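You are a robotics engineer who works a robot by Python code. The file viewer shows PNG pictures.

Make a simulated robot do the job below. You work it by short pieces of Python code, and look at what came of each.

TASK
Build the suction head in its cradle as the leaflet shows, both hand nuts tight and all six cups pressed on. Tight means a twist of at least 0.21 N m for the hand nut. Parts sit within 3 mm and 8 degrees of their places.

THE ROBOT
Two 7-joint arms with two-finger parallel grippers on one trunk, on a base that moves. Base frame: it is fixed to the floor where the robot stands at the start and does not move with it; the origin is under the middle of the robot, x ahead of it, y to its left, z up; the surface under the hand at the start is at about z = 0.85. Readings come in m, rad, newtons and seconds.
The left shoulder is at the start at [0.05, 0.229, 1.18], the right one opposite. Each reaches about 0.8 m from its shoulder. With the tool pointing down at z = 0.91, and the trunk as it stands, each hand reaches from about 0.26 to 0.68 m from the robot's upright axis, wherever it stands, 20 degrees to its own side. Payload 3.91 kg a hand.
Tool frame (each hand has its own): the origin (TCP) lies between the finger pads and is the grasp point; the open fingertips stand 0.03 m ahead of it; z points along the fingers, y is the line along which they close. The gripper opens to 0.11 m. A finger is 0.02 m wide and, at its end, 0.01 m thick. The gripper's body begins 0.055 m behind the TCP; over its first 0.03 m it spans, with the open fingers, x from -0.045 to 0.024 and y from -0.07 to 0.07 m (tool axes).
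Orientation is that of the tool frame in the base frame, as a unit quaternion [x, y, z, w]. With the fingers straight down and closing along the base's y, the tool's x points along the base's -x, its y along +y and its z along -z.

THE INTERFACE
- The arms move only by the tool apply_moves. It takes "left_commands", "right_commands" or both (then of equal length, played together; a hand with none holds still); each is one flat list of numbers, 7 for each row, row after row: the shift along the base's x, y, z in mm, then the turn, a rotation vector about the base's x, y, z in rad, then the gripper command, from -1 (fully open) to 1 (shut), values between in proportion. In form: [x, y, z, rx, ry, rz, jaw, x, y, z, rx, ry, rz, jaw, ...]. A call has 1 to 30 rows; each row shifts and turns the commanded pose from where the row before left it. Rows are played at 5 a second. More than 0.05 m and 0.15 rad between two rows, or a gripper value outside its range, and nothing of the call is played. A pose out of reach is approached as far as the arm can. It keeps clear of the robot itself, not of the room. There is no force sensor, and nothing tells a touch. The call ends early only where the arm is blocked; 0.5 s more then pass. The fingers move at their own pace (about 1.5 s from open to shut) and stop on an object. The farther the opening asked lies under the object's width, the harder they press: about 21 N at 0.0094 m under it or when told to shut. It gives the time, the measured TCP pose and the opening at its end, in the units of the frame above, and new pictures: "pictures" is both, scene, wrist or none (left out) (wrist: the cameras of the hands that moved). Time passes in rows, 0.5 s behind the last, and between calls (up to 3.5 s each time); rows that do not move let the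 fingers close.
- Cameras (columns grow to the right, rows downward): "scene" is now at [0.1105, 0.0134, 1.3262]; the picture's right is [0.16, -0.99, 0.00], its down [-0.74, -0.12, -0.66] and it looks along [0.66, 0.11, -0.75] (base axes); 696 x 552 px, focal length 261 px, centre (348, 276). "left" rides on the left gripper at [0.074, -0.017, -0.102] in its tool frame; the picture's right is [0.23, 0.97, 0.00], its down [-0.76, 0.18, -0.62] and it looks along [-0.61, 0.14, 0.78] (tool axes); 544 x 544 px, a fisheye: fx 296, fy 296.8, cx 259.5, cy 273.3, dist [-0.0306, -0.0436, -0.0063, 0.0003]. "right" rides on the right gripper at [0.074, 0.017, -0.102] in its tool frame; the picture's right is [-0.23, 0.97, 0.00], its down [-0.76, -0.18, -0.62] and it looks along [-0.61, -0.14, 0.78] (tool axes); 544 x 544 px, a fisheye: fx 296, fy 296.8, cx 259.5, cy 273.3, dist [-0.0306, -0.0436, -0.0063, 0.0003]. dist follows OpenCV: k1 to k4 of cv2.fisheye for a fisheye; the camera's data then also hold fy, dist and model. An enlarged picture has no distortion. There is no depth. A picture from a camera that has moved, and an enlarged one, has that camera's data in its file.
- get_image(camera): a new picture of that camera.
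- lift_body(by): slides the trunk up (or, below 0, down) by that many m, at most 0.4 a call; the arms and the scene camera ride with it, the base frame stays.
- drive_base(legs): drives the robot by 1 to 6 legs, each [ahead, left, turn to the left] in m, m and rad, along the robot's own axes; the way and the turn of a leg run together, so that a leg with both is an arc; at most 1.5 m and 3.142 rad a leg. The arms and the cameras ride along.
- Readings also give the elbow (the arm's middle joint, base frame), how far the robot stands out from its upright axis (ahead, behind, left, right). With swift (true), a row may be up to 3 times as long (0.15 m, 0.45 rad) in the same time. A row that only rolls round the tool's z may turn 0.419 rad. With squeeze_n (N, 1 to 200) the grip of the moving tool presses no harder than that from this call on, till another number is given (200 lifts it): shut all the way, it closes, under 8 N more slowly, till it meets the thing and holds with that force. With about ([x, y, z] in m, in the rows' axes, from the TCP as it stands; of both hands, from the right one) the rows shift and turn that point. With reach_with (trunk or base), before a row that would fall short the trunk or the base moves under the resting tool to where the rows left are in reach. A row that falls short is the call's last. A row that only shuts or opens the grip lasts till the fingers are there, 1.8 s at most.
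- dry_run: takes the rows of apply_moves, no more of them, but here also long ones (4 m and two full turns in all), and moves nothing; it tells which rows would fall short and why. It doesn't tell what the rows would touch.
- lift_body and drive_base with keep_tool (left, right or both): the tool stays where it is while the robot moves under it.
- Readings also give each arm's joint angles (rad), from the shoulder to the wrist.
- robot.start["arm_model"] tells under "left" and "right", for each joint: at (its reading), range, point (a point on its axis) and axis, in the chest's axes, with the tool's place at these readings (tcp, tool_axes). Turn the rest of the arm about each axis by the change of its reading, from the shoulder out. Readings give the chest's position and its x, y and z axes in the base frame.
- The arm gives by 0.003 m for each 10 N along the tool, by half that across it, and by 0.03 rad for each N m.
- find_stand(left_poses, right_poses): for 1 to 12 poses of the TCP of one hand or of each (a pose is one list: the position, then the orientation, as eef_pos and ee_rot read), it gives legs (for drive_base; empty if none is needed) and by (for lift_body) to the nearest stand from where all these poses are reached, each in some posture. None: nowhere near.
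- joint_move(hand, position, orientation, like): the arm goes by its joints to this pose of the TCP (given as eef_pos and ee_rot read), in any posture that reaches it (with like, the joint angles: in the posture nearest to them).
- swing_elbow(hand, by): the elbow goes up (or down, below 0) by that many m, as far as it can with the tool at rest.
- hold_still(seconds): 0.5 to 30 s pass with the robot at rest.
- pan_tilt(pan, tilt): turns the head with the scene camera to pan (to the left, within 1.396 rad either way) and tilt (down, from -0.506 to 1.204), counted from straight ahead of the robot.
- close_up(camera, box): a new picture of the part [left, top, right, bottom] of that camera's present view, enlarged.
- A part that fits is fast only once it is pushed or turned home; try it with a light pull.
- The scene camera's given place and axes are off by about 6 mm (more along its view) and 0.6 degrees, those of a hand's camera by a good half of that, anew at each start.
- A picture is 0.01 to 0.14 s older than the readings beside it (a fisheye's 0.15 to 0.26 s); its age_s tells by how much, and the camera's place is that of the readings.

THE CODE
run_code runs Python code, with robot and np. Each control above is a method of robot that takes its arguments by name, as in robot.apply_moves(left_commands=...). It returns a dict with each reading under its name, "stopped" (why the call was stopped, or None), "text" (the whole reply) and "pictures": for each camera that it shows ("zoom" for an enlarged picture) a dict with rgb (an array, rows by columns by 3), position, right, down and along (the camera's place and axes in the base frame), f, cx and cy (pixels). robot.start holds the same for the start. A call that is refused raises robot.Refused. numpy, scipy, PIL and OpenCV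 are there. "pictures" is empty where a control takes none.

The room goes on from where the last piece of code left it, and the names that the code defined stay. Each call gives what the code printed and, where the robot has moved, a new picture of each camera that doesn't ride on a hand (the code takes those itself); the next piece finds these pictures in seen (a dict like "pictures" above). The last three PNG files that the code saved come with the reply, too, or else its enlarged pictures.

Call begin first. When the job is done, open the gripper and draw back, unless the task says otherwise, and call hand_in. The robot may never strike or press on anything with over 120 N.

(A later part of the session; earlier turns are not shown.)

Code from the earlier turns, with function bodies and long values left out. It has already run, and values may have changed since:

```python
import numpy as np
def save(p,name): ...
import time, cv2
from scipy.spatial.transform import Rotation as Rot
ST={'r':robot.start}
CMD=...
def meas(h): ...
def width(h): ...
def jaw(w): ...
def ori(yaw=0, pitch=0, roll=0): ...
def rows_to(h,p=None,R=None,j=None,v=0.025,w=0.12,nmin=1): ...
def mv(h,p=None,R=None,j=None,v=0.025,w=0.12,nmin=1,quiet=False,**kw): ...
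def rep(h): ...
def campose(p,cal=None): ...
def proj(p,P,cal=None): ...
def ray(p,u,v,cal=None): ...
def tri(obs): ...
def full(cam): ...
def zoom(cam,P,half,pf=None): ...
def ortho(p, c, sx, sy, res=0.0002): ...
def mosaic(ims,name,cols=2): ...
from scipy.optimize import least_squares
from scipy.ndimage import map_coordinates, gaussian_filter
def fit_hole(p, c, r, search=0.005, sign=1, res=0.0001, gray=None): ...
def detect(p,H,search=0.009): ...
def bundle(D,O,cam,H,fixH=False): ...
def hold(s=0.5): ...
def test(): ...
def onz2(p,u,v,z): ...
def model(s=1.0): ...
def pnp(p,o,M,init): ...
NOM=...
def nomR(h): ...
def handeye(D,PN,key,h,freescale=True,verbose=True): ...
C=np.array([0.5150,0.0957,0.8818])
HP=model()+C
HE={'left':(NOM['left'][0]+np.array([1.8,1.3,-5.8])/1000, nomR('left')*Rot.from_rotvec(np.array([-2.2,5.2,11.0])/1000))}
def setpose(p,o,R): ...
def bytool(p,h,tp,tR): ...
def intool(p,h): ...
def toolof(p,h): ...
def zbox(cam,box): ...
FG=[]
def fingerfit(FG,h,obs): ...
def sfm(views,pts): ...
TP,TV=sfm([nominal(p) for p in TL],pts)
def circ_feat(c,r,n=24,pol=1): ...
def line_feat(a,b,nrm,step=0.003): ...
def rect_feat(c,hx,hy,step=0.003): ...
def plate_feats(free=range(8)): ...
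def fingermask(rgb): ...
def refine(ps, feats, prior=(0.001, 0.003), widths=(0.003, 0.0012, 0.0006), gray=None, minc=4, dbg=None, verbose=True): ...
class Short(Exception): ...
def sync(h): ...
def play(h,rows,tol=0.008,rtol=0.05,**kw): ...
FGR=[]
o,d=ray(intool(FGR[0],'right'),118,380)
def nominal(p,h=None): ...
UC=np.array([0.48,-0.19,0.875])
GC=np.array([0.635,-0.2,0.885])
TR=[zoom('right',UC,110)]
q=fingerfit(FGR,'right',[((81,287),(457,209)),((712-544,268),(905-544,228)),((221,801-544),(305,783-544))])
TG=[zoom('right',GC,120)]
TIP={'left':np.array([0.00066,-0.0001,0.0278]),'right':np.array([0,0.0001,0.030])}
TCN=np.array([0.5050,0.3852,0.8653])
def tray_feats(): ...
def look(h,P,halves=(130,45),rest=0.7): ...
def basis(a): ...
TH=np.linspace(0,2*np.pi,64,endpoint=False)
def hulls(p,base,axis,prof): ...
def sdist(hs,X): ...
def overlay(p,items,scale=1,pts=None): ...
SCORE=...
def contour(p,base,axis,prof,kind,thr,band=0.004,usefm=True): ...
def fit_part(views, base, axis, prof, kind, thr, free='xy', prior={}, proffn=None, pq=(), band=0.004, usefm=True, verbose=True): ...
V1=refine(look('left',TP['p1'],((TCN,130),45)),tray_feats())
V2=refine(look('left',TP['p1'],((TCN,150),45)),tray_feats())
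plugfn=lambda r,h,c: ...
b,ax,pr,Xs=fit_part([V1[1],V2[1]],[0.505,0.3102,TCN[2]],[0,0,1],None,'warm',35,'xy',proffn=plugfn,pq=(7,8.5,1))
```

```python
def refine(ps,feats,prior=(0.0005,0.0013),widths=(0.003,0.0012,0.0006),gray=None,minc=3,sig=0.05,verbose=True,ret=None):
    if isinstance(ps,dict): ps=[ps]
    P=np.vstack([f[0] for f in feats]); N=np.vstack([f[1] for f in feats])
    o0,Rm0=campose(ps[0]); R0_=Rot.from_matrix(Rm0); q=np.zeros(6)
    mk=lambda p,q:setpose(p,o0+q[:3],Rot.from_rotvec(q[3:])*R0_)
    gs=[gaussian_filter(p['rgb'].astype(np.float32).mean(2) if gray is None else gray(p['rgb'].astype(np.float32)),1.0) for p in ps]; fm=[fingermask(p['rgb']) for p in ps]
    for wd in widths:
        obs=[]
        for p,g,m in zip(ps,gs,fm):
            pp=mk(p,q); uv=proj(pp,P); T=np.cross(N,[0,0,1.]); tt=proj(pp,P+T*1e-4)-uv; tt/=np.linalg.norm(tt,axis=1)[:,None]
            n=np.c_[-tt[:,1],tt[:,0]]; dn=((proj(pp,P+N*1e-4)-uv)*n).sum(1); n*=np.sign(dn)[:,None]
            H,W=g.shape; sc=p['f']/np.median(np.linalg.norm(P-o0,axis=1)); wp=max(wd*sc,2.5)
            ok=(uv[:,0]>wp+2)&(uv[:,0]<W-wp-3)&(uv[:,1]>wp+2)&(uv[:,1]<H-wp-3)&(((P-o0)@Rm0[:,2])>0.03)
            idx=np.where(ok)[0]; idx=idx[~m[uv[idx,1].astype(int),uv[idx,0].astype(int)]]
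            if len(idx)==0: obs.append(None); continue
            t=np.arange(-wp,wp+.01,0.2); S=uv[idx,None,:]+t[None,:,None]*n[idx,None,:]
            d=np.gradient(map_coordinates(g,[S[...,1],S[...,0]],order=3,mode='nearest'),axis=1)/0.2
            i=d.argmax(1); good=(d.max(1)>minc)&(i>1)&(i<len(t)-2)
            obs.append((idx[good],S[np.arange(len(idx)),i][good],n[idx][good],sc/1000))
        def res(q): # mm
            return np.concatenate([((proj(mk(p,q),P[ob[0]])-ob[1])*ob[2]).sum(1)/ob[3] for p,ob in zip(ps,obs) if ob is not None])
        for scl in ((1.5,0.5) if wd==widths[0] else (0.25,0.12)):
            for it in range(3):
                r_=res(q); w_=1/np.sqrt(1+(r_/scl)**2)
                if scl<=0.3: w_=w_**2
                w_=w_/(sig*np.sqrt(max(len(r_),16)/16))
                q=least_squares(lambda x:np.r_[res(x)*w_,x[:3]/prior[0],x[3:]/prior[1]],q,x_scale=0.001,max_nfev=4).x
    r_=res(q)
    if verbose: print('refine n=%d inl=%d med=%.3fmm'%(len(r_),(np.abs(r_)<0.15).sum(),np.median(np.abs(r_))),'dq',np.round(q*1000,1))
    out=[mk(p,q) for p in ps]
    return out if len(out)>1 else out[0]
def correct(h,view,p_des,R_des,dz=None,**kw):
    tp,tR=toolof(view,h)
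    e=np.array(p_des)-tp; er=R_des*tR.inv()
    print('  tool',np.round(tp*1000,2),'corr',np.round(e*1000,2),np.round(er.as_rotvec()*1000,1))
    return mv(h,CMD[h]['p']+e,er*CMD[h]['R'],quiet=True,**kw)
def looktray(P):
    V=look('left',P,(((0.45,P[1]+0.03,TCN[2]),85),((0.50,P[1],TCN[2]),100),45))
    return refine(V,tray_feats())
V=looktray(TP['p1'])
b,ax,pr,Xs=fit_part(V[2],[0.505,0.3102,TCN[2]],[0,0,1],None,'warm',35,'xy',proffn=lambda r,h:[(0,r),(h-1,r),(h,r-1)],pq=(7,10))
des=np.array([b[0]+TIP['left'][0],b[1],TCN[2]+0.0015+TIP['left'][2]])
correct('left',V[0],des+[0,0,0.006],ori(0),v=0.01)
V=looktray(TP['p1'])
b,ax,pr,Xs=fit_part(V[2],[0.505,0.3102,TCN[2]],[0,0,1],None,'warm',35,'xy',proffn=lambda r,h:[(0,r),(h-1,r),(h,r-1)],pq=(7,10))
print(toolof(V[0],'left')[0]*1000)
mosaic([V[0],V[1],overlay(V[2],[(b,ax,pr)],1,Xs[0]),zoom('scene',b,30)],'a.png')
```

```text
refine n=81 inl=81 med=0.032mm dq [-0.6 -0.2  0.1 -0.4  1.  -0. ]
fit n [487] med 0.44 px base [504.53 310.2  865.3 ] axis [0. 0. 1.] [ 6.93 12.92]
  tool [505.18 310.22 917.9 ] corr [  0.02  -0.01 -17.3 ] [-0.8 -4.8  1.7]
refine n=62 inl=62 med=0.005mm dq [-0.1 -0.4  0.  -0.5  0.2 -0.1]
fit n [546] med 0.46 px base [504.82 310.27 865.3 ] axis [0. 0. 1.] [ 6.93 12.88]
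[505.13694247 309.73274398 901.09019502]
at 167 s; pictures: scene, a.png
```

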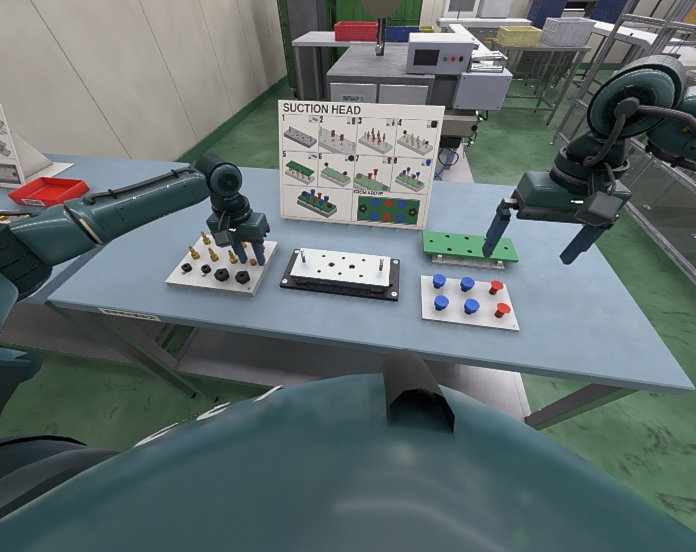

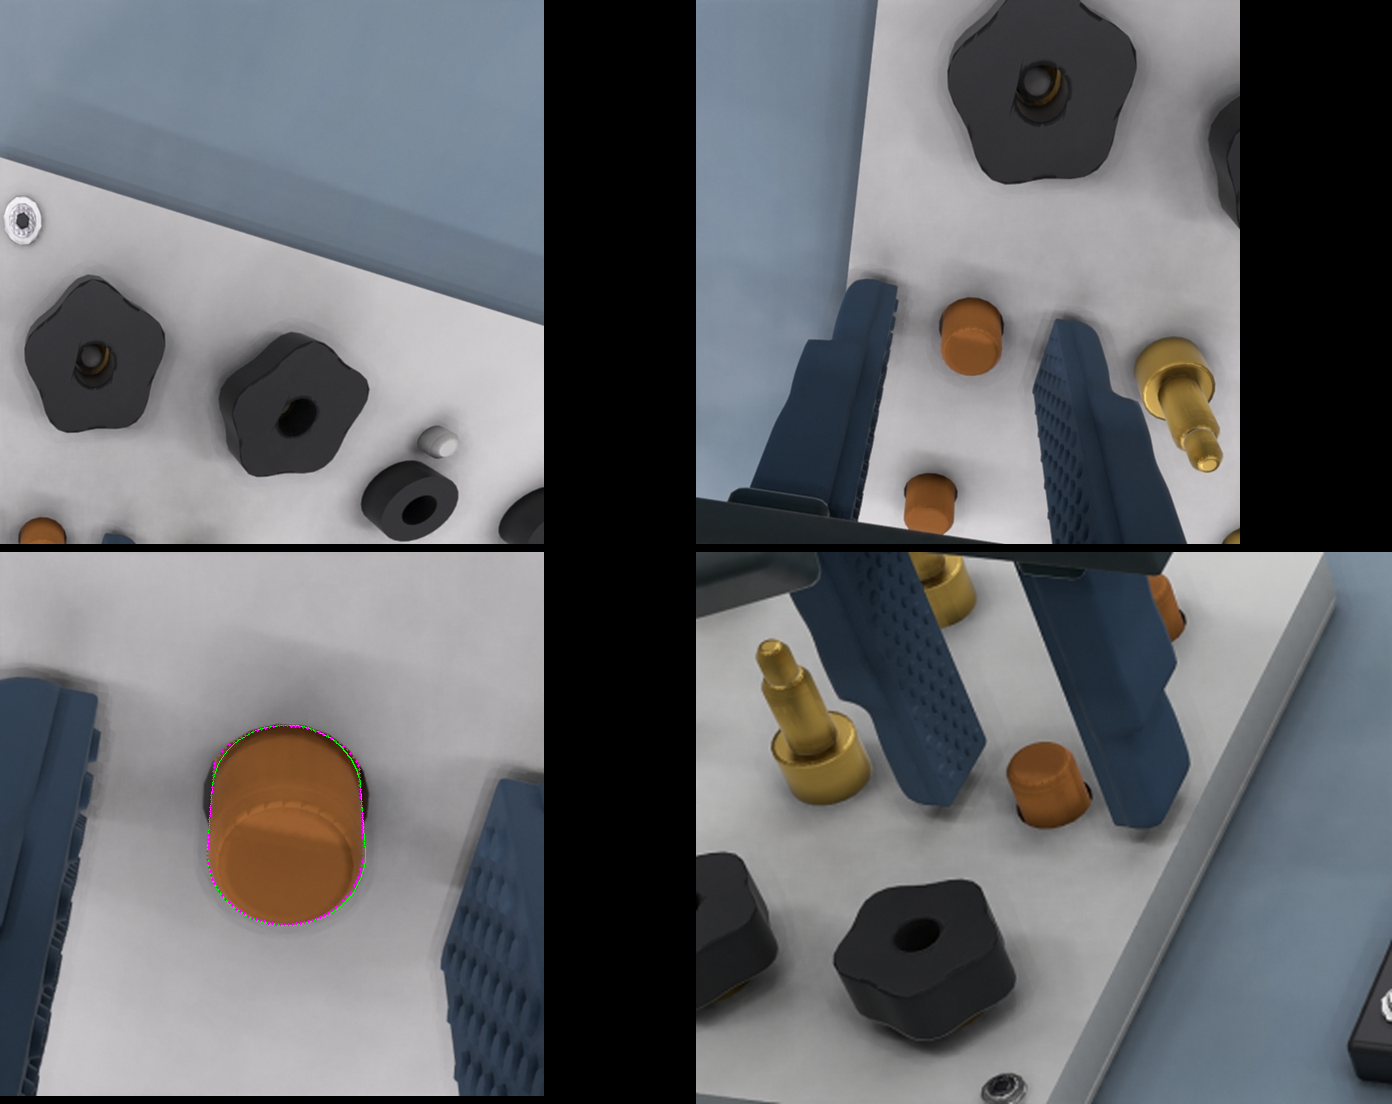

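```python
des=np.array([b[0]+TIP['left'][0],b[1],TCN[2]+0.002+TIP['left'][2]])
correct('left',V[0],des,ori(0),v=0.005)
V=looktray(TP['p1']); tp,tR=toolof(V[0],'left')
b,ax,pr,Xs=fit_part(V[2],[0.505,0.3102,TCN[2]],[0,0,1],None,'warm',35,'xy',proffn=lambda r,h:[(0,r),(h-1,r),(h,r-1)],pq=(7,10))
print('in tool',np.round(tR.inv().apply(b-tp)*1000,2))
def grip(h,w0,n=None):
    mv(h,j=jaw(w0+0.003),quiet=True); hold(0.5); mv(h,j=1,quiet=True,**({} if n is None else dict(squeeze_n=n))); hold(0.7); rep(h)
grip('left',0.014)
Vg=looktray(TP['p1']); tp,tR=toolof(Vg[0],'left'); print(tp*1000)
mv('left',CMD['left']['p']+[0,0,0.025],v=0.005); mv('left',CMD['left']['p']+[0,0,0.03]); hold(0.7)
zi=zbox('left',[210,170,300,260]); tpn=meas('left')[0]
mosaic([Vg[2],zi,zoom('scene',tpn-[0,0,0.035],30)],'a.png',3)
```

```text
tool [505.14 309.73 901.09] corr [ 0.34  0.53 -5.99] [-2.3  4.4  1.5]
refine n=60 inl=60 med=0.019mm dq [-0.   0.4 -0.   0.3  0.1 -0. ]
fit n [566] med 0.47 px base [504.58 310.21 865.3 ] axis [0. 0. 1.] [ 6.91 12.87]
in tool [ 0.77  0.49 30.31]
left t=170.5 pos [505.  311.3 895.7] err [ 1.6  0.8 -1. ] rerr(mrad) [ 3.1  0.4 -1.2] w 12.4
refine n=82 inl=81 med=0.023mm dq [ 0.3  0.3 -0.1 -0.   0.2  0.4]
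[505.03202078 310.67103454 895.48792646]
left t=172.6 pos [505.6 311.7 919.2] err [ 2.2  1.2 -2.5] rerr(mrad) [ 3.1  2.4 -1.2] w 12.4
left t=173.4 pos [504.1 311.1 949.3] err [ 0.7  0.6 -2.4] rerr(mrad) [ 3.1  0.4 -1.2] w 12.4
at 174 s; pictures: scene
```

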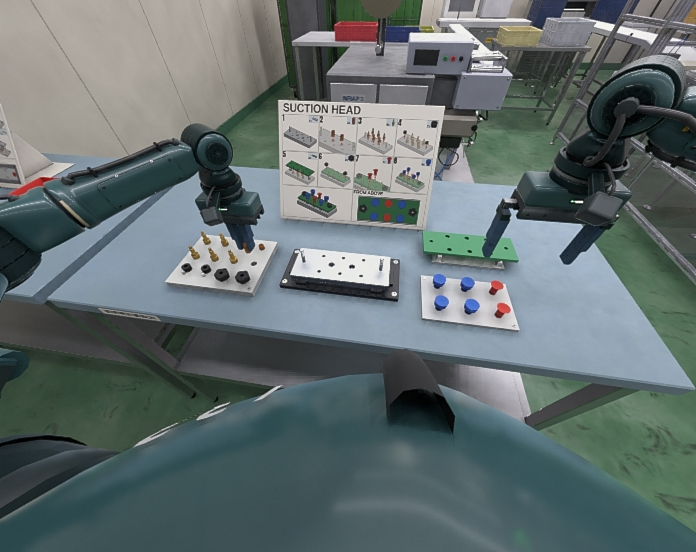

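View /workdir/runs/start0/a.png

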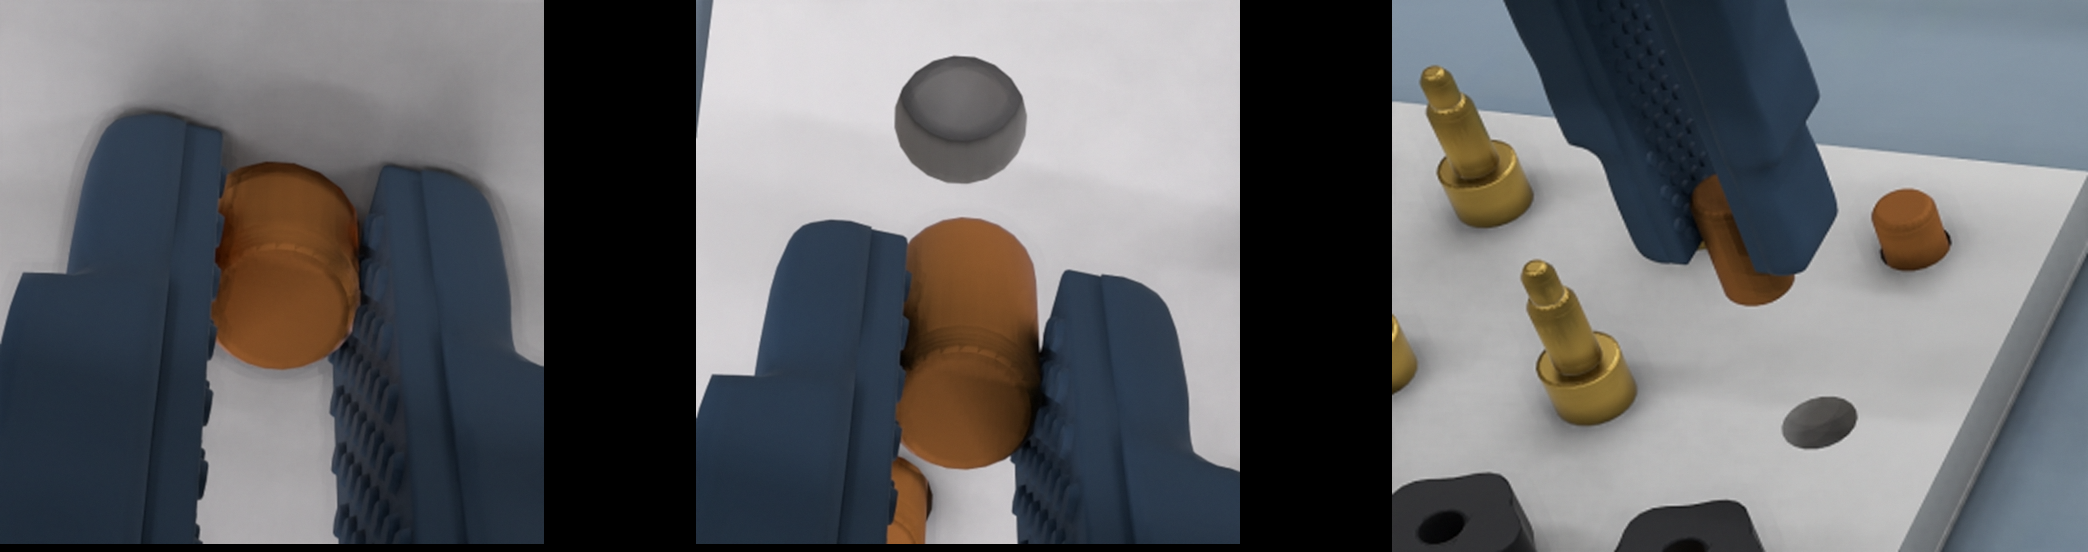

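```python
def inhand(h,half=45,P=(0,0,0.03)):
    pf=full(h); z=zoom(h,np.array(P),half,intool(pf,h)); return intool(z,h)
plugprof=lambda L:[(0,5.93),(1,6.93),(L,6.93)]
mv('left',(0.515-0.002,HP[6][1],0.975),ori(0))
hold(0.7)
zi=inhand('left')
pb,pa,ppr,Xs=fit_part(zi,[0.0008,0,0.018],[0,0,1],None,'warm',30,'xy',proffn=plugprof,pq=(22,))
pb2,pa2,ppr2,Xs=fit_part(zi,[0.0008,0,0.018],[0,0,1],None,'warm',30,'xyzab',prior={'z':1,'b':2},proffn=plugprof,pq=(22,))
def lookplate(h,P,free=range(8),extra=[]):
    V=look(h,P,((P,110),(P,60)))
    return refine(V,plate_feats(free)+extra)
V=lookplate('left',HP[6]); tp,tR=toolof(V[0],'left'); print(tp*1000,(tR*ori(0).inv()).as_rotvec()*1000)
mosaic([overlay(zi,[(pb,pa,ppr)],1,Xs[0]),V[0]],'a.png')
```

```text
left t=176.6 pos [515.8  70.1 972.6] err [ 2.8 -1.6 -2.4] rerr(mrad) [2. 2. 2.] w 12.4
fit n [396] med 0.48 px base [ 0.08 -0.03 18.  ] axis [0. 0. 1.] [23.02]
fit n [457] med 0.85 px base [-6.77  1.04 28.14] axis [0.034 0.024 0.999] [26.17]
refine n=430 inl=428 med=0.045mm dq [ 0.5  1.  -0.2  0.2 -0.   1.6]
[515.94079093  71.68076126 972.16611082] [1.55373205 3.15465909 1.63077001]
at 178 s; pictures: scene, a.png
```

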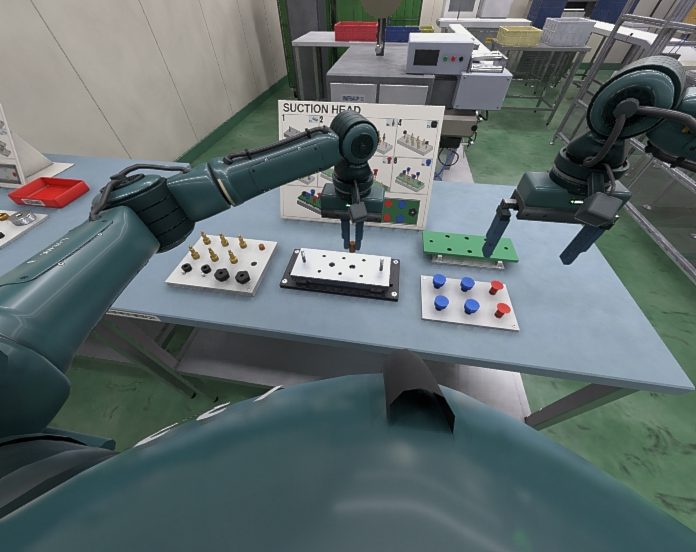

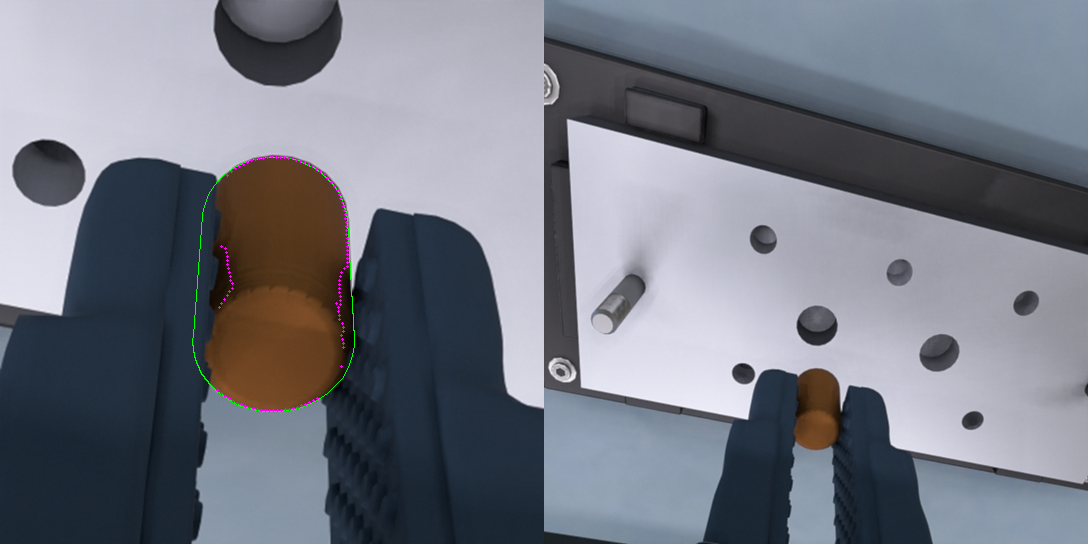

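```python
def goal(target,pt,R):   # TCP pose that puts tool-frame point pt at target
    return np.array(target)-R.apply(pt)
def servo(h,lookfn,p_des,R_des,tol=0.00025,n=4,v=0.008):
    for i in range(n):
        V=lookfn(); tp,tR=toolof(V[0],h); e=p_des-tp
        if np.linalg.norm(e[:2])<tol and abs(e[2])<0.001 and (R_des*tR.inv()).magnitude()<0.008:
            print('  ok',np.round(e*1000,2),np.round((R_des*tR.inv()).as_rotvec()*1000,1)); return V
        correct(h,V[0],p_des,R_des,v=v)
    V=lookfn(); tp,tR=toolof(V[0],h); print('  end',np.round((p_des-tp)*1000,2),np.round((R_des*tR.inv()).as_rotvec()*1000,1)); return V
pt=np.array([0.0004,0,0.0414])
correct('left',V[0],goal(HP[6]+[0,0,0.008],pt,ori(0)),ori(0),v=0.01)
V=servo('left',lambda:lookplate('left',HP[6]),goal(HP[6]+[0,0,0.003],pt,ori(0)),ori(0))
mosaic([V[1],zoom('scene',HP[6],25)],'a.png')
```

```text
tool [515.94  71.68 972.17] corr [ -0.54   0.02 -40.97] [-1.6 -3.2 -1.6]
refine n=292 inl=289 med=0.035mm dq [-0.3  0.6 -1.2 -0.9  0.9  1.4]
  tool [515.55  72.71 930.32] corr [-0.15 -1.01 -4.12] [-1.  -3.2 -1.4]
refine n=279 inl=271 med=0.032mm dq [-0.1  0.9 -0.1  0.5  1.1  1.4]
  tool [515.01  71.59 925.96] corr [0.39 0.11 0.24] [-1.7  7.3  7.1]
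refine n=281 inl=274 med=0.032mm dq [ 0.1  0.5 -0.2  0.1  0.8  0.8]
  ok [0.17 0.13 0.29] [-0.6 -1.4 -1.6]
at 182 s; pictures: scene, a.png
```

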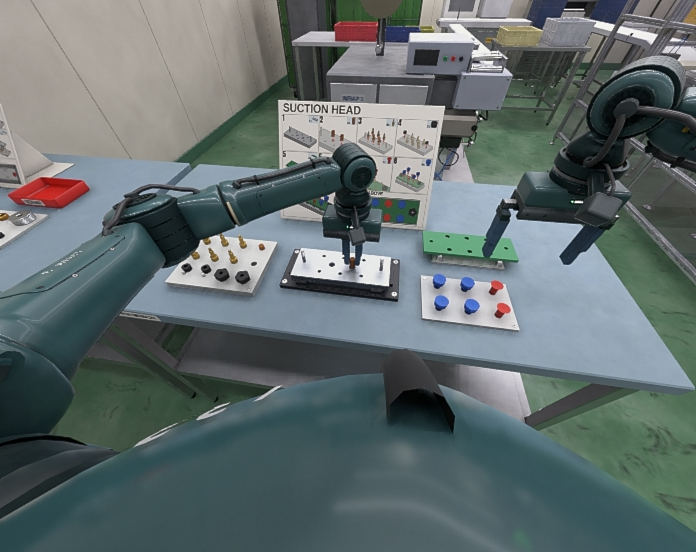

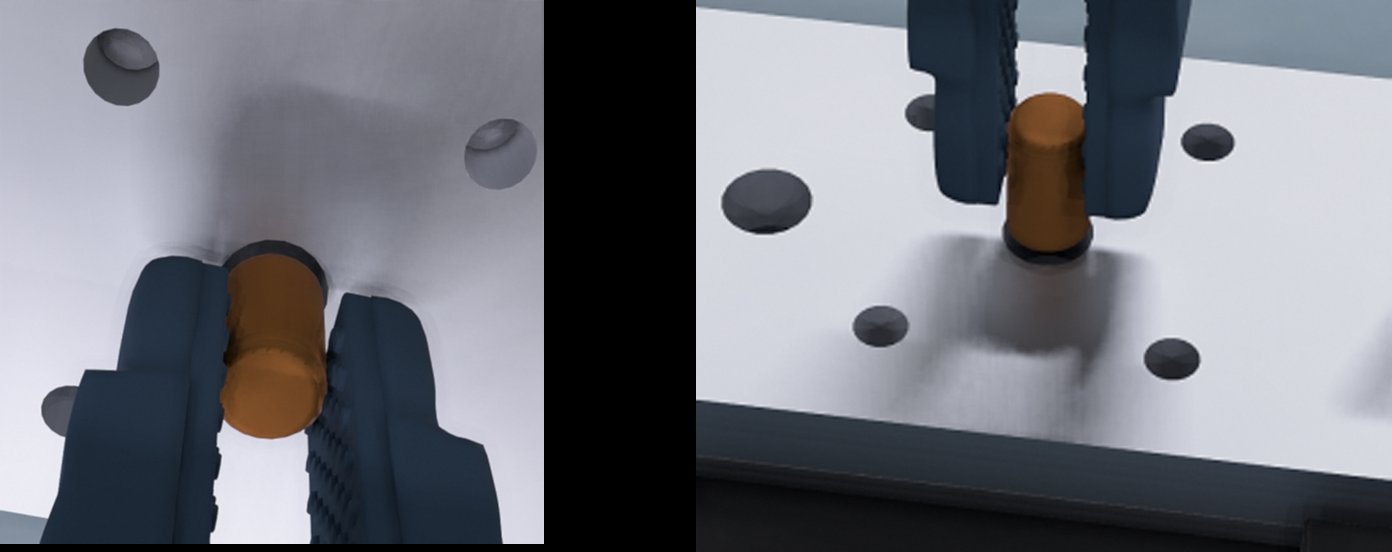

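```python
def descend(h,lookfn,p0,R,dzs,v=0.003,lagmax=0.0022,V=None):
    # go down by the steps, steering sideways by vision; z stays open loop so that a lag shows a block
    p=np.array(p0,float); e=np.zeros(3)
    if V is not None: e=p-toolof(V[0],h)[0]
    for dz in dzs:
        p=p-[0,0,dz]; d=np.clip(e,-0.0008,0.0008); d[2]=(e[2] if V is not None else 0)-dz; V=None
        mv(h,CMD[h]['p']+d,v=v,quiet=True)
        W=lookfn(); tp,tR=toolof(W[0],h); e=p-tp
        print('  down to',np.round(tp*1000,2),'err',np.round(-e*1000,2),np.round((tR*R.inv()).as_rotvec()*1000,1),'w',width(h))
        if -e[2]>lagmax: print('  LAG'); return W,False
    return W,True
p0=goal(HP[6]+[0,0,0.003],pt,ori(0))
V,ok=descend('left',lambda:lookplate('left',HP[6]),p0,ori(0),[0.005,0.005,0.0048],V=V)
zi=inhand('left')
mosaic([overlay(zi,[(pb,pa,ppr)]),zoom('scene',HP[6],25)],'a.png')
```

```text
refine n=277 inl=270 med=0.033mm dq [-0.3  1.9 -0.3  0.8  1.   1.6]
  down to [515.19  71.55 922.08] err [-0.21 -0.15  0.88] [1.2 2.  1.9] w 0.0124
refine n=259 inl=251 med=0.029mm dq [-0.2  0.5 -0.8 -0.2  1.2  1.2]
  down to [515.19  71.73 917.78] err [-0.21  0.03  1.58] [0.5 2.5 1.5] w 0.0124
refine n=245 inl=237 med=0.030mm dq [0.4 1.3 0.1 0.2 0.1 1.4]
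  down to [515.32  71.8  911.99] err [-0.08  0.1   0.59] [0.7 1.3 1.7] w 0.0124
at 187 s; pictures: scene, a.png
```

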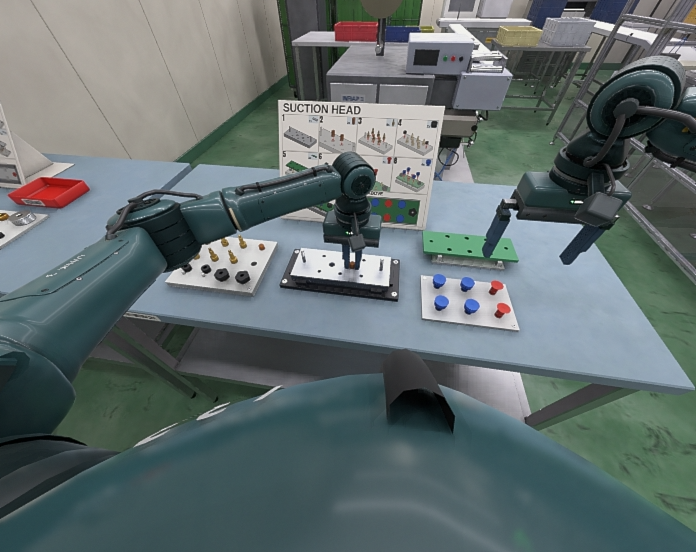

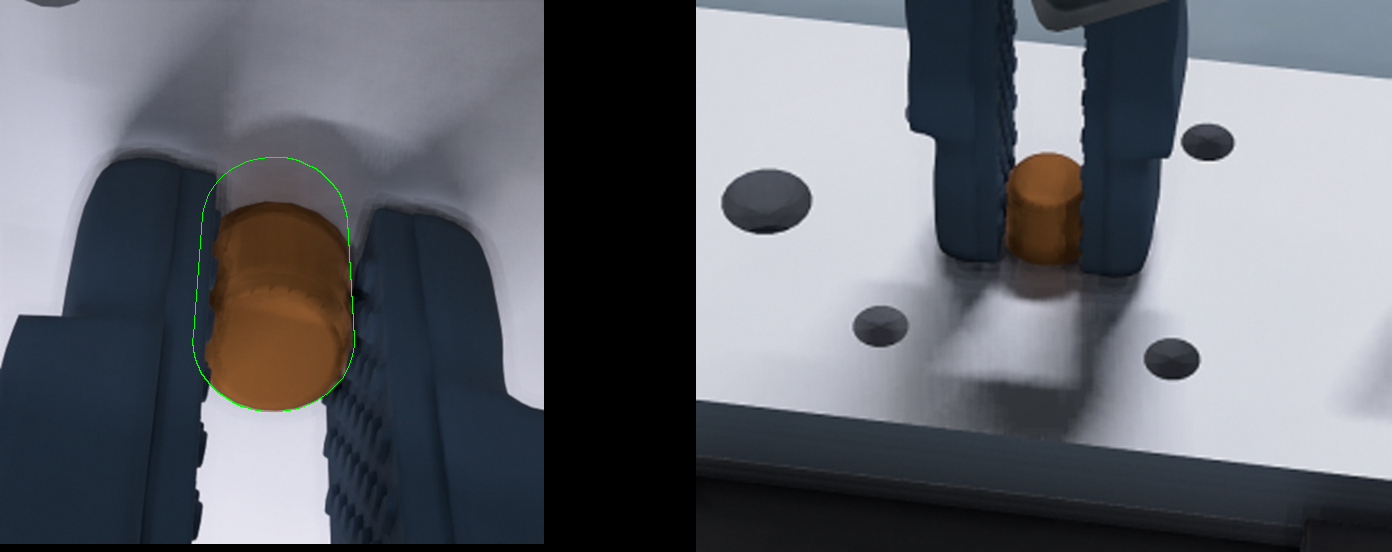

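```python
mv('left',j=jaw(0.03)); hold(0.5)
mv('left',CMD['left']['p']+[0,0,0.02],v=0.007)
mv('left',CMD['left']['p']+[-0.02,0.015,0.01],j=jaw(0.06))
V=refine(look('left',C,((C,110),(HP[6],45),(HP[7],45))),plate_feats([0,1,2,3,4,5,7]))
b,ax,pr,Xs=fit_part(V[1],HP[6],[0,0,1],None,'warm',35,'xy',proffn=lambda h:[(0,6.93),(h-1,6.93),(h,5.93)],pq=(10,))
im=V[2]['rgb'].copy()
for dpt,col in ((0.012,(255,0,0)),(0.014,(0,255,0)),(0.016,(0,0,255))):
    for x,y in proj(V[2],circ_feat(HP[7]-[0,0,dpt],0.0075,60)[0]): cv2.circle(im,(int(round(x)),int(round(y))),0,col,-1)
u,v=proj(V[2],HP[7]).astype(int)
mosaic([overlay(V[1],[(b,ax,pr)],1,Xs[0]),cv2.resize(im[v-90:v+90,u-90:u+90],(544,544),interpolation=cv2.INTER_NEAREST)],'a.png')
```

```text
left t=187.3 pos [515.2  71.  912.3] err [ 1.9 -0.1 -3.3] rerr(mrad) [ 4.3 -0.9 -2.1] w 29.7
left t=188.8 pos [514.8  71.8 933.8] err [ 1.5  0.7 -1.8] rerr(mrad) [ 2.3 -0.9 -2.1] w 29.7
left t=189.5 pos [494.7  86.8 944.1] err [ 1.4  0.7 -1.5] rerr(mrad) [ 2.3 -2.9 -2.1] w 59.9
refine n=339 inl=316 med=0.036mm dq [ 0.3  0.5 -0.6 -0.4  0.7  1.9]
fit n [428] med 0.65 px base [515.15  71.87 881.8 ] axis [0. 0. 1.] [10.51]
at 190 s; pictures: scene, a.png
```

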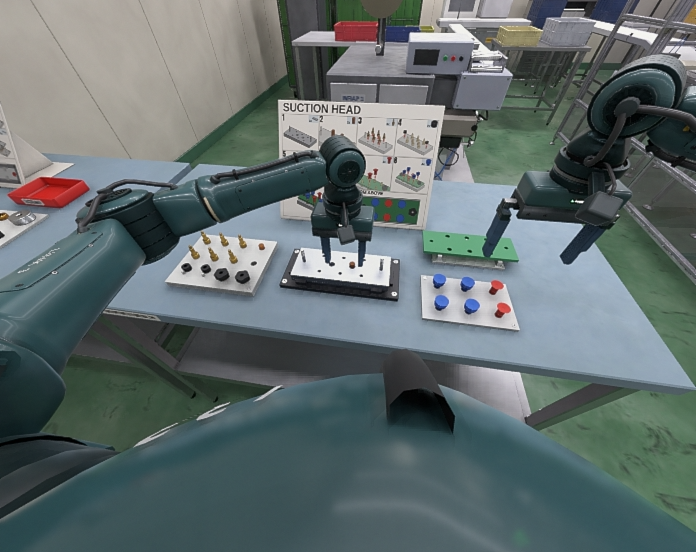

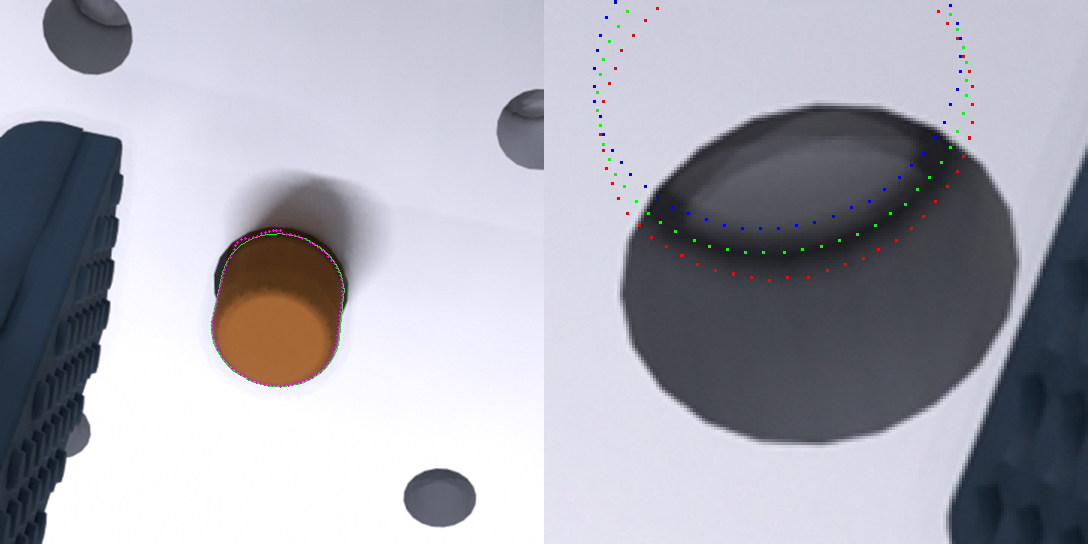

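```python
def travel(h,p,R=None,j=None,zsafe=0.985):
    c=CMD[h]['p']; p=np.array(p,float)
    if c[2]<zsafe-0.002: mv(h,[c[0],c[1],zsafe],v=0.015,quiet=True)
    mv(h,[p[0],p[1],max(zsafe,p[2])],R,j,quiet=True)
    if p[2]<zsafe: mv(h,p,v=0.015,quiet=True)
def looktray(P):
    V=look('left',P,(((0.43,0.30,TCN[2]),70),((0.44,0.46,TCN[2]),70),((P[0]+0.01,0.29,TCN[2]),60),((P[0]+0.01,0.48,TCN[2]),60),45))
    return refine(V,tray_feats())[::-1]
def pick_round(P,fitfn,tipz,wopen,wpart,hover=0.025,R=None,lookfn=None,h='left',lift=0.025):
    R=R or ori(0); lookfn=lookfn or looktray
    tip=TIP[h]; P=np.array(P,float)
    off=CMD[h]['p']-meas(h)[0]
    travel(h,goal([P[0],P[1],tipz+hover],tip,R)+off,R,jaw(wopen))
    V=lookfn(P); b=fitfn(V[0])[0]
    correct(h,V[0],goal([b[0],b[1],tipz+0.003],tip,R),R,v=0.008)
    V=lookfn(P); b=fitfn(V[0])[0]
    correct(h,V[0],goal([b[0],b[1],tipz],tip,R),R,v=0.004)
    for i in range(3):
        V=lookfn(P); f=fitfn(V[0]); b=f[0]; tp,tR=toolof(V[0],h); bt=tR.inv().apply(b-tp)
        print('part base in tool',np.round(bt*1000,2),'tip z',round((tp+tR.apply(tip))[2]*1000,2))
        if abs(bt[1]-tip[1])<0.0005 and abs(bt[0]-tip[0])<0.001: break
        correct(h,V[0],goal([b[0],b[1],tipz],tip,R),R,v=0.004)
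    grip(h,wpart)
    zi0=inhand(h)
    mv(h,CMD[h]['p']+[0,0,lift],v=0.005,quiet=True)
    return bt,overlay(V[0],[f[:3]],1,f[3][0]),zi0
P=np.array([0.5605,0.3102,TCN[2]])
bt,im0,zi0=pick_round(P,lambda v:fit_part(v,P,[0,0,1],None,'warm',35,'xy',proffn=lambda h:[(0,6.93),(h-1,6.93),(h,5.93)],pq=(12,)),TCN[2]+0.002,0.034,0.014)
travel('left',(0.515-0.002,HP[7][1],0.965),ori(0)); hold(0.7)
zi=inhand('left')
pb,pa,ppr,Xs=fit_part(zi,[0.0008,0,bt[2]-0.0126],[0,0,1],None,'warm',30,'xy',proffn=plugprof,pq=(22,))
mosaic([im0,zi0,overlay(zi,[(pb,pa,ppr)],1,Xs[0])],'a.png',3)
```

```text
refine n=238 inl=235 med=0.041mm dq [-0.2  0.2 -0.7 -1.2  1.2  0.5]
fit n [480] med 0.42 px base [559.36 310.17 865.3 ] axis [0. 0. 1.] [12.67]
  tool [561.11 308.92 918.08] corr [ -1.09   1.35 -19.98] [ 1.5 -0.9 -0.2]
refine n=364 inl=343 med=0.070mm dq [-0.1  0.2 -0.8 -0.9 -0.7  0.3]
fit n [549] med 0.50 px base [559.28 310.22 865.3 ] axis [0. 0. 1.] [12.68]
  tool [559.87 309.96 897.56] corr [ 0.07  0.36 -2.46] [1.5 0.1 0. ]
refine n=358 inl=349 med=0.027mm dq [-0.4  0.4 -1.4 -0.9 -0.5  0.4]
fit n [558] med 0.52 px base [559.32 310.15 865.3 ] axis [0. 0. 1.] [12.63]
part base in tool [ 0.46  0.01 29.77] tip z 867.27
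left t=200.9 pos [560.8 310.8 897.2] err [ 2.5 -0.5 -2.1] rerr(mrad) [-3.   0.8  0.2] w 12.7
fit n [395] med 0.60 px base [ 0.33 -0.29 17.17] axis [0. 0. 1.] [22.81]
at 207 s; pictures: scene, a.png
```

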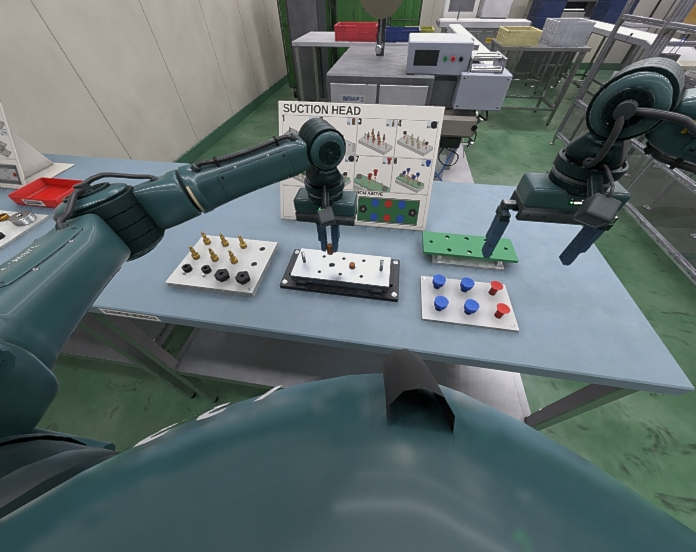

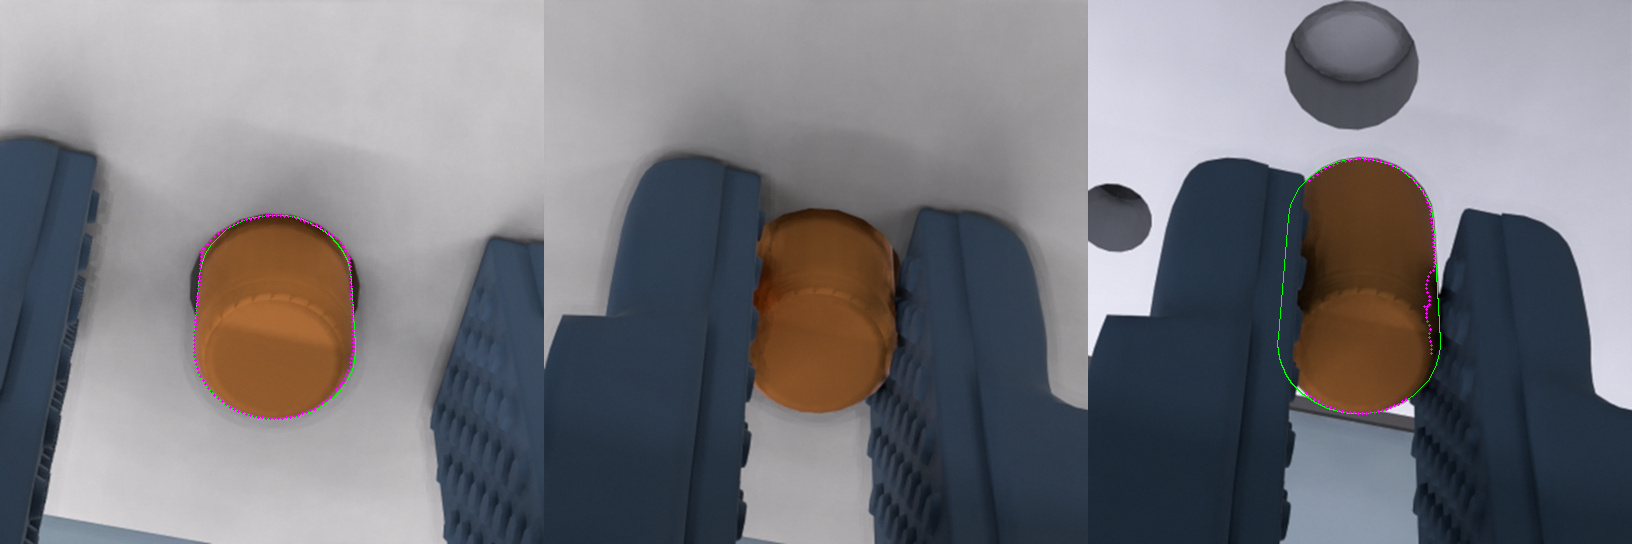

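```python
def align(h,lookfn,target,pt,R,gap=0.003,pre=0.008):
    V=lookfn(); correct(h,V[0],goal(target+[0,0,pre],pt,R),R,v=0.01)
    p0=goal(target+[0,0,gap],pt,R); V=servo(h,lookfn,p0,R); return V,p0
pt=np.array([0.0002,-0.0002,0.0412])
lf=lambda:lookplate('left',HP[7],[0,1,2,3,4,5,7])
V,p0=align('left',lf,HP[7],pt,ori(0))
V,ok=descend('left',lf,p0,ori(0),[0.005,0.005,0.0048],V=V)
zi=inhand('left')
if ok:
    mv('left',j=jaw(0.03)); hold(0.5)
    mv('left',CMD['left']['p']+[0,0,0.03],v=0.007)
    V=refine(look('left',C,((C,110),(HP[7],45))),plate_feats([0,1,2,3,4,5]))
    b,ax,pr,Xs=fit_part(V[1],HP[7],[0,0,1],None,'warm',35,'xy',proffn=lambda h:[(0,6.93),(h-1,6.93),(h,5.93)],pq=(10,))
mosaic([overlay(zi,[(pb,pa,ppr)]),V[0],zoom('scene',C,35)],'a.png',2)
```

```text
refine n=363 inl=360 med=0.041mm dq [ 0.9  0.5 -1.2 -0.6  0.2  1.6]
  tool [514.9  121.09 961.2 ] corr [  0.3   -1.19 -30.2 ] [ 0.1 -1.7 -1.9]
refine n=263 inl=259 med=0.033mm dq [-0.   1.6 -0.2  0.1  0.2  2. ]
  tool [514.5  119.68 931.12] corr [ 0.7   0.22 -5.12] [-0.2 -0.8 -2.3]
refine n=249 inl=238 med=0.033mm dq [ 0.6  1.3  0.1 -0.4  0.1  1.7]
  ok [-0.05  0.13  0.01] [-0.5 -0.7  6.6]
refine n=243 inl=232 med=0.032mm dq [-0.6  0.6 -0.4 -1.   1.2  1.6]
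  down to [515.75 120.18 921.46] err [0.55 0.28 0.46] [ 0.6  4.4 -6.6] w 0.0127
refine n=222 inl=214 med=0.030mm dq [ 0.   1.2  0.3 -0.2 -0.   1.3]
  down to [515.54 120.41 916.39] err [0.34 0.51 0.39] [ 0.2  0.8 -6.3] w 0.0127
refine n=192 inl=186 med=0.026mm dq [ 0.4  0.8 -0.5 -0.6  0.3  1.1]
  down to [514.92 119.16 911.49] err [-0.28 -0.74  0.29] [ 0.7  1.2 -6.3] w 0.0127
left t=215.8 pos [514.8 119.6 912.2] err [ 1.7  1.5 -2.7] rerr(mrad) [ 0.1  2.5 -1.7] w 29.6
left t=217.7 pos [516.1 117.3 941.5] err [ 3.  -0.8 -3.4] rerr(mrad) [ 0.1  2.5 -1.7] w 29.6
refine n=222 inl=213 med=0.036mm dq [-0.5  1.3 -0.2  0.6  1.3  0.8]
fit n [443] med 0.74 px base [514.84 119.25 881.8 ] axis [0. 0. 1.] [10.87]
at 218 s; pictures: scene, a.png
```

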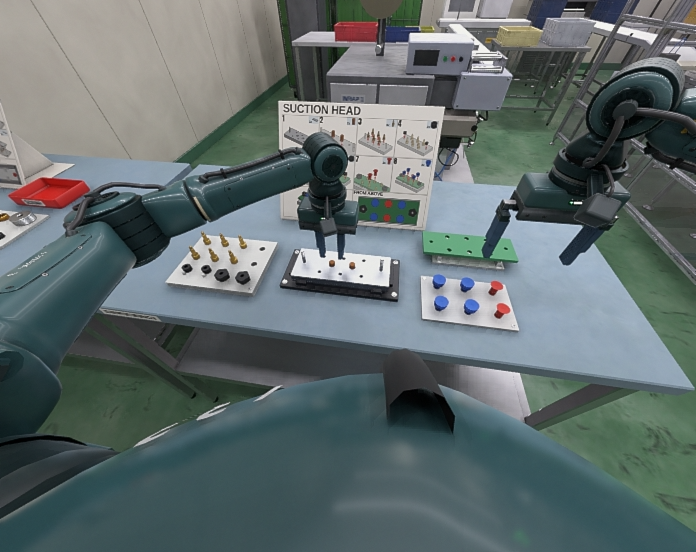

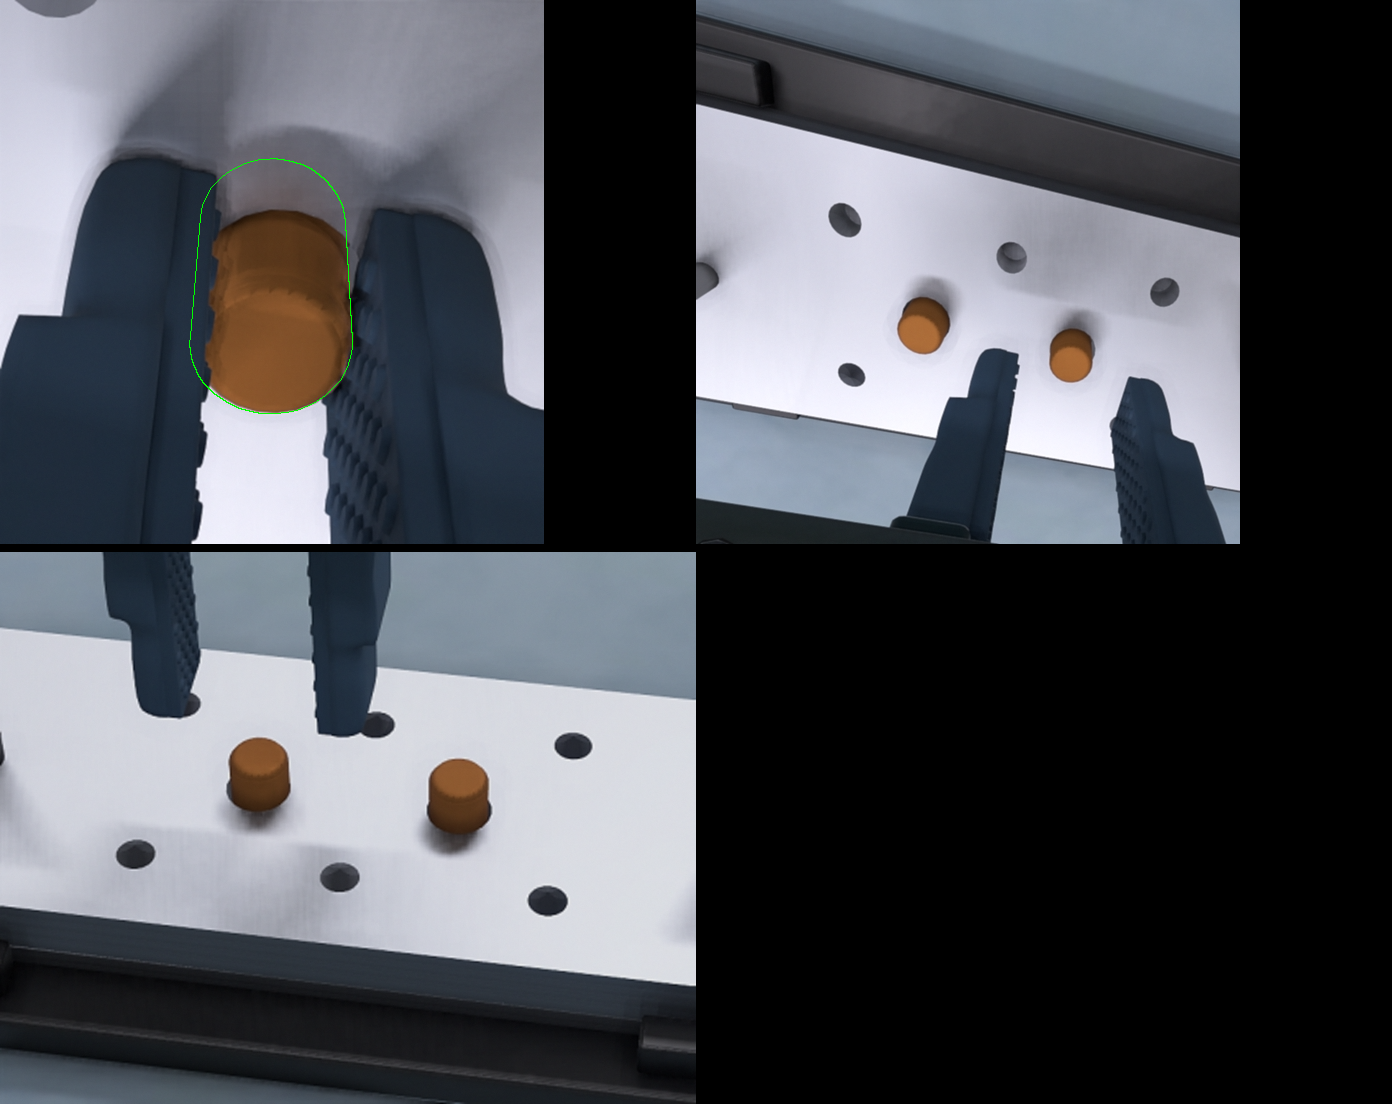

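```python
SP=[np.array([x,y,TCN[2]]) for x in (0.5048,0.5597) for y in (0.3602,0.4102,0.4602)]
P=SP[0]
travel('left',(0.47,0.36,0.96),ori(0),jaw(0.04))
Va=looktray(P+[0,0,0.018])[0]
mv('left',(0.49,0.315,0.95),ori(0))
Vb=looktray(P+[0,0,0.018])[0]
mv('left',(0.503,0.36,0.95),ori(0))
Vc=looktray(P+[0,0,0.018])[0]
stemfn=lambda rc,hc,rs,hs,rn,hn:[(0,rc),(hc-0.5,rc),(hc,rc-0.5),(hc,rs),(hs-1,rs),(hs,rs-1),(hs,rn),(hn-1.5,rn),(hn,rn-1.5)]
b,ax,pr,Xs=fit_part([Va,Vb,Vc],P,[0,0,1],None,'warm',25,'xy',proffn=stemfn,pq=(8.5,10,5,28,3.5,36))
mosaic([overlay(v,[(b,ax,pr)],1,X) for v,X in zip((Va,Vb,Vc),Xs)],'a.png',3)
```

```text
refine n=197 inl=197 med=0.022mm dq [-0.1 -0.5 -0.3 -1.1 -0.8  0.8]
left t=224.4 pos [490.9 315.6 947.9] err [ 0.9  0.6 -2.1] rerr(mrad) [-2.  0.  2.] w 39.7
refine n=203 inl=158 med=0.048mm dq [ 0.8 -0.7 -0.9 -1.9 -0.6 -0.8]
left t=225.9 pos [507.  360.9 948. ] err [ 4.   0.9 -2. ] rerr(mrad) [-4.  0. -0.] w 39.7
refine n=223 inl=186 med=0.049mm dq [ 0.2 -0.1 -0.9 -1.1  1.  -0.9]
fit n [561, 361, 551] med 0.54 px base [505.22 360.29 865.3 ] axis [0. 0. 1.] [ 8.3  12.43  4.99 28.1   3.34 37.13]
at 227 s; pictures: scene, a.png
```

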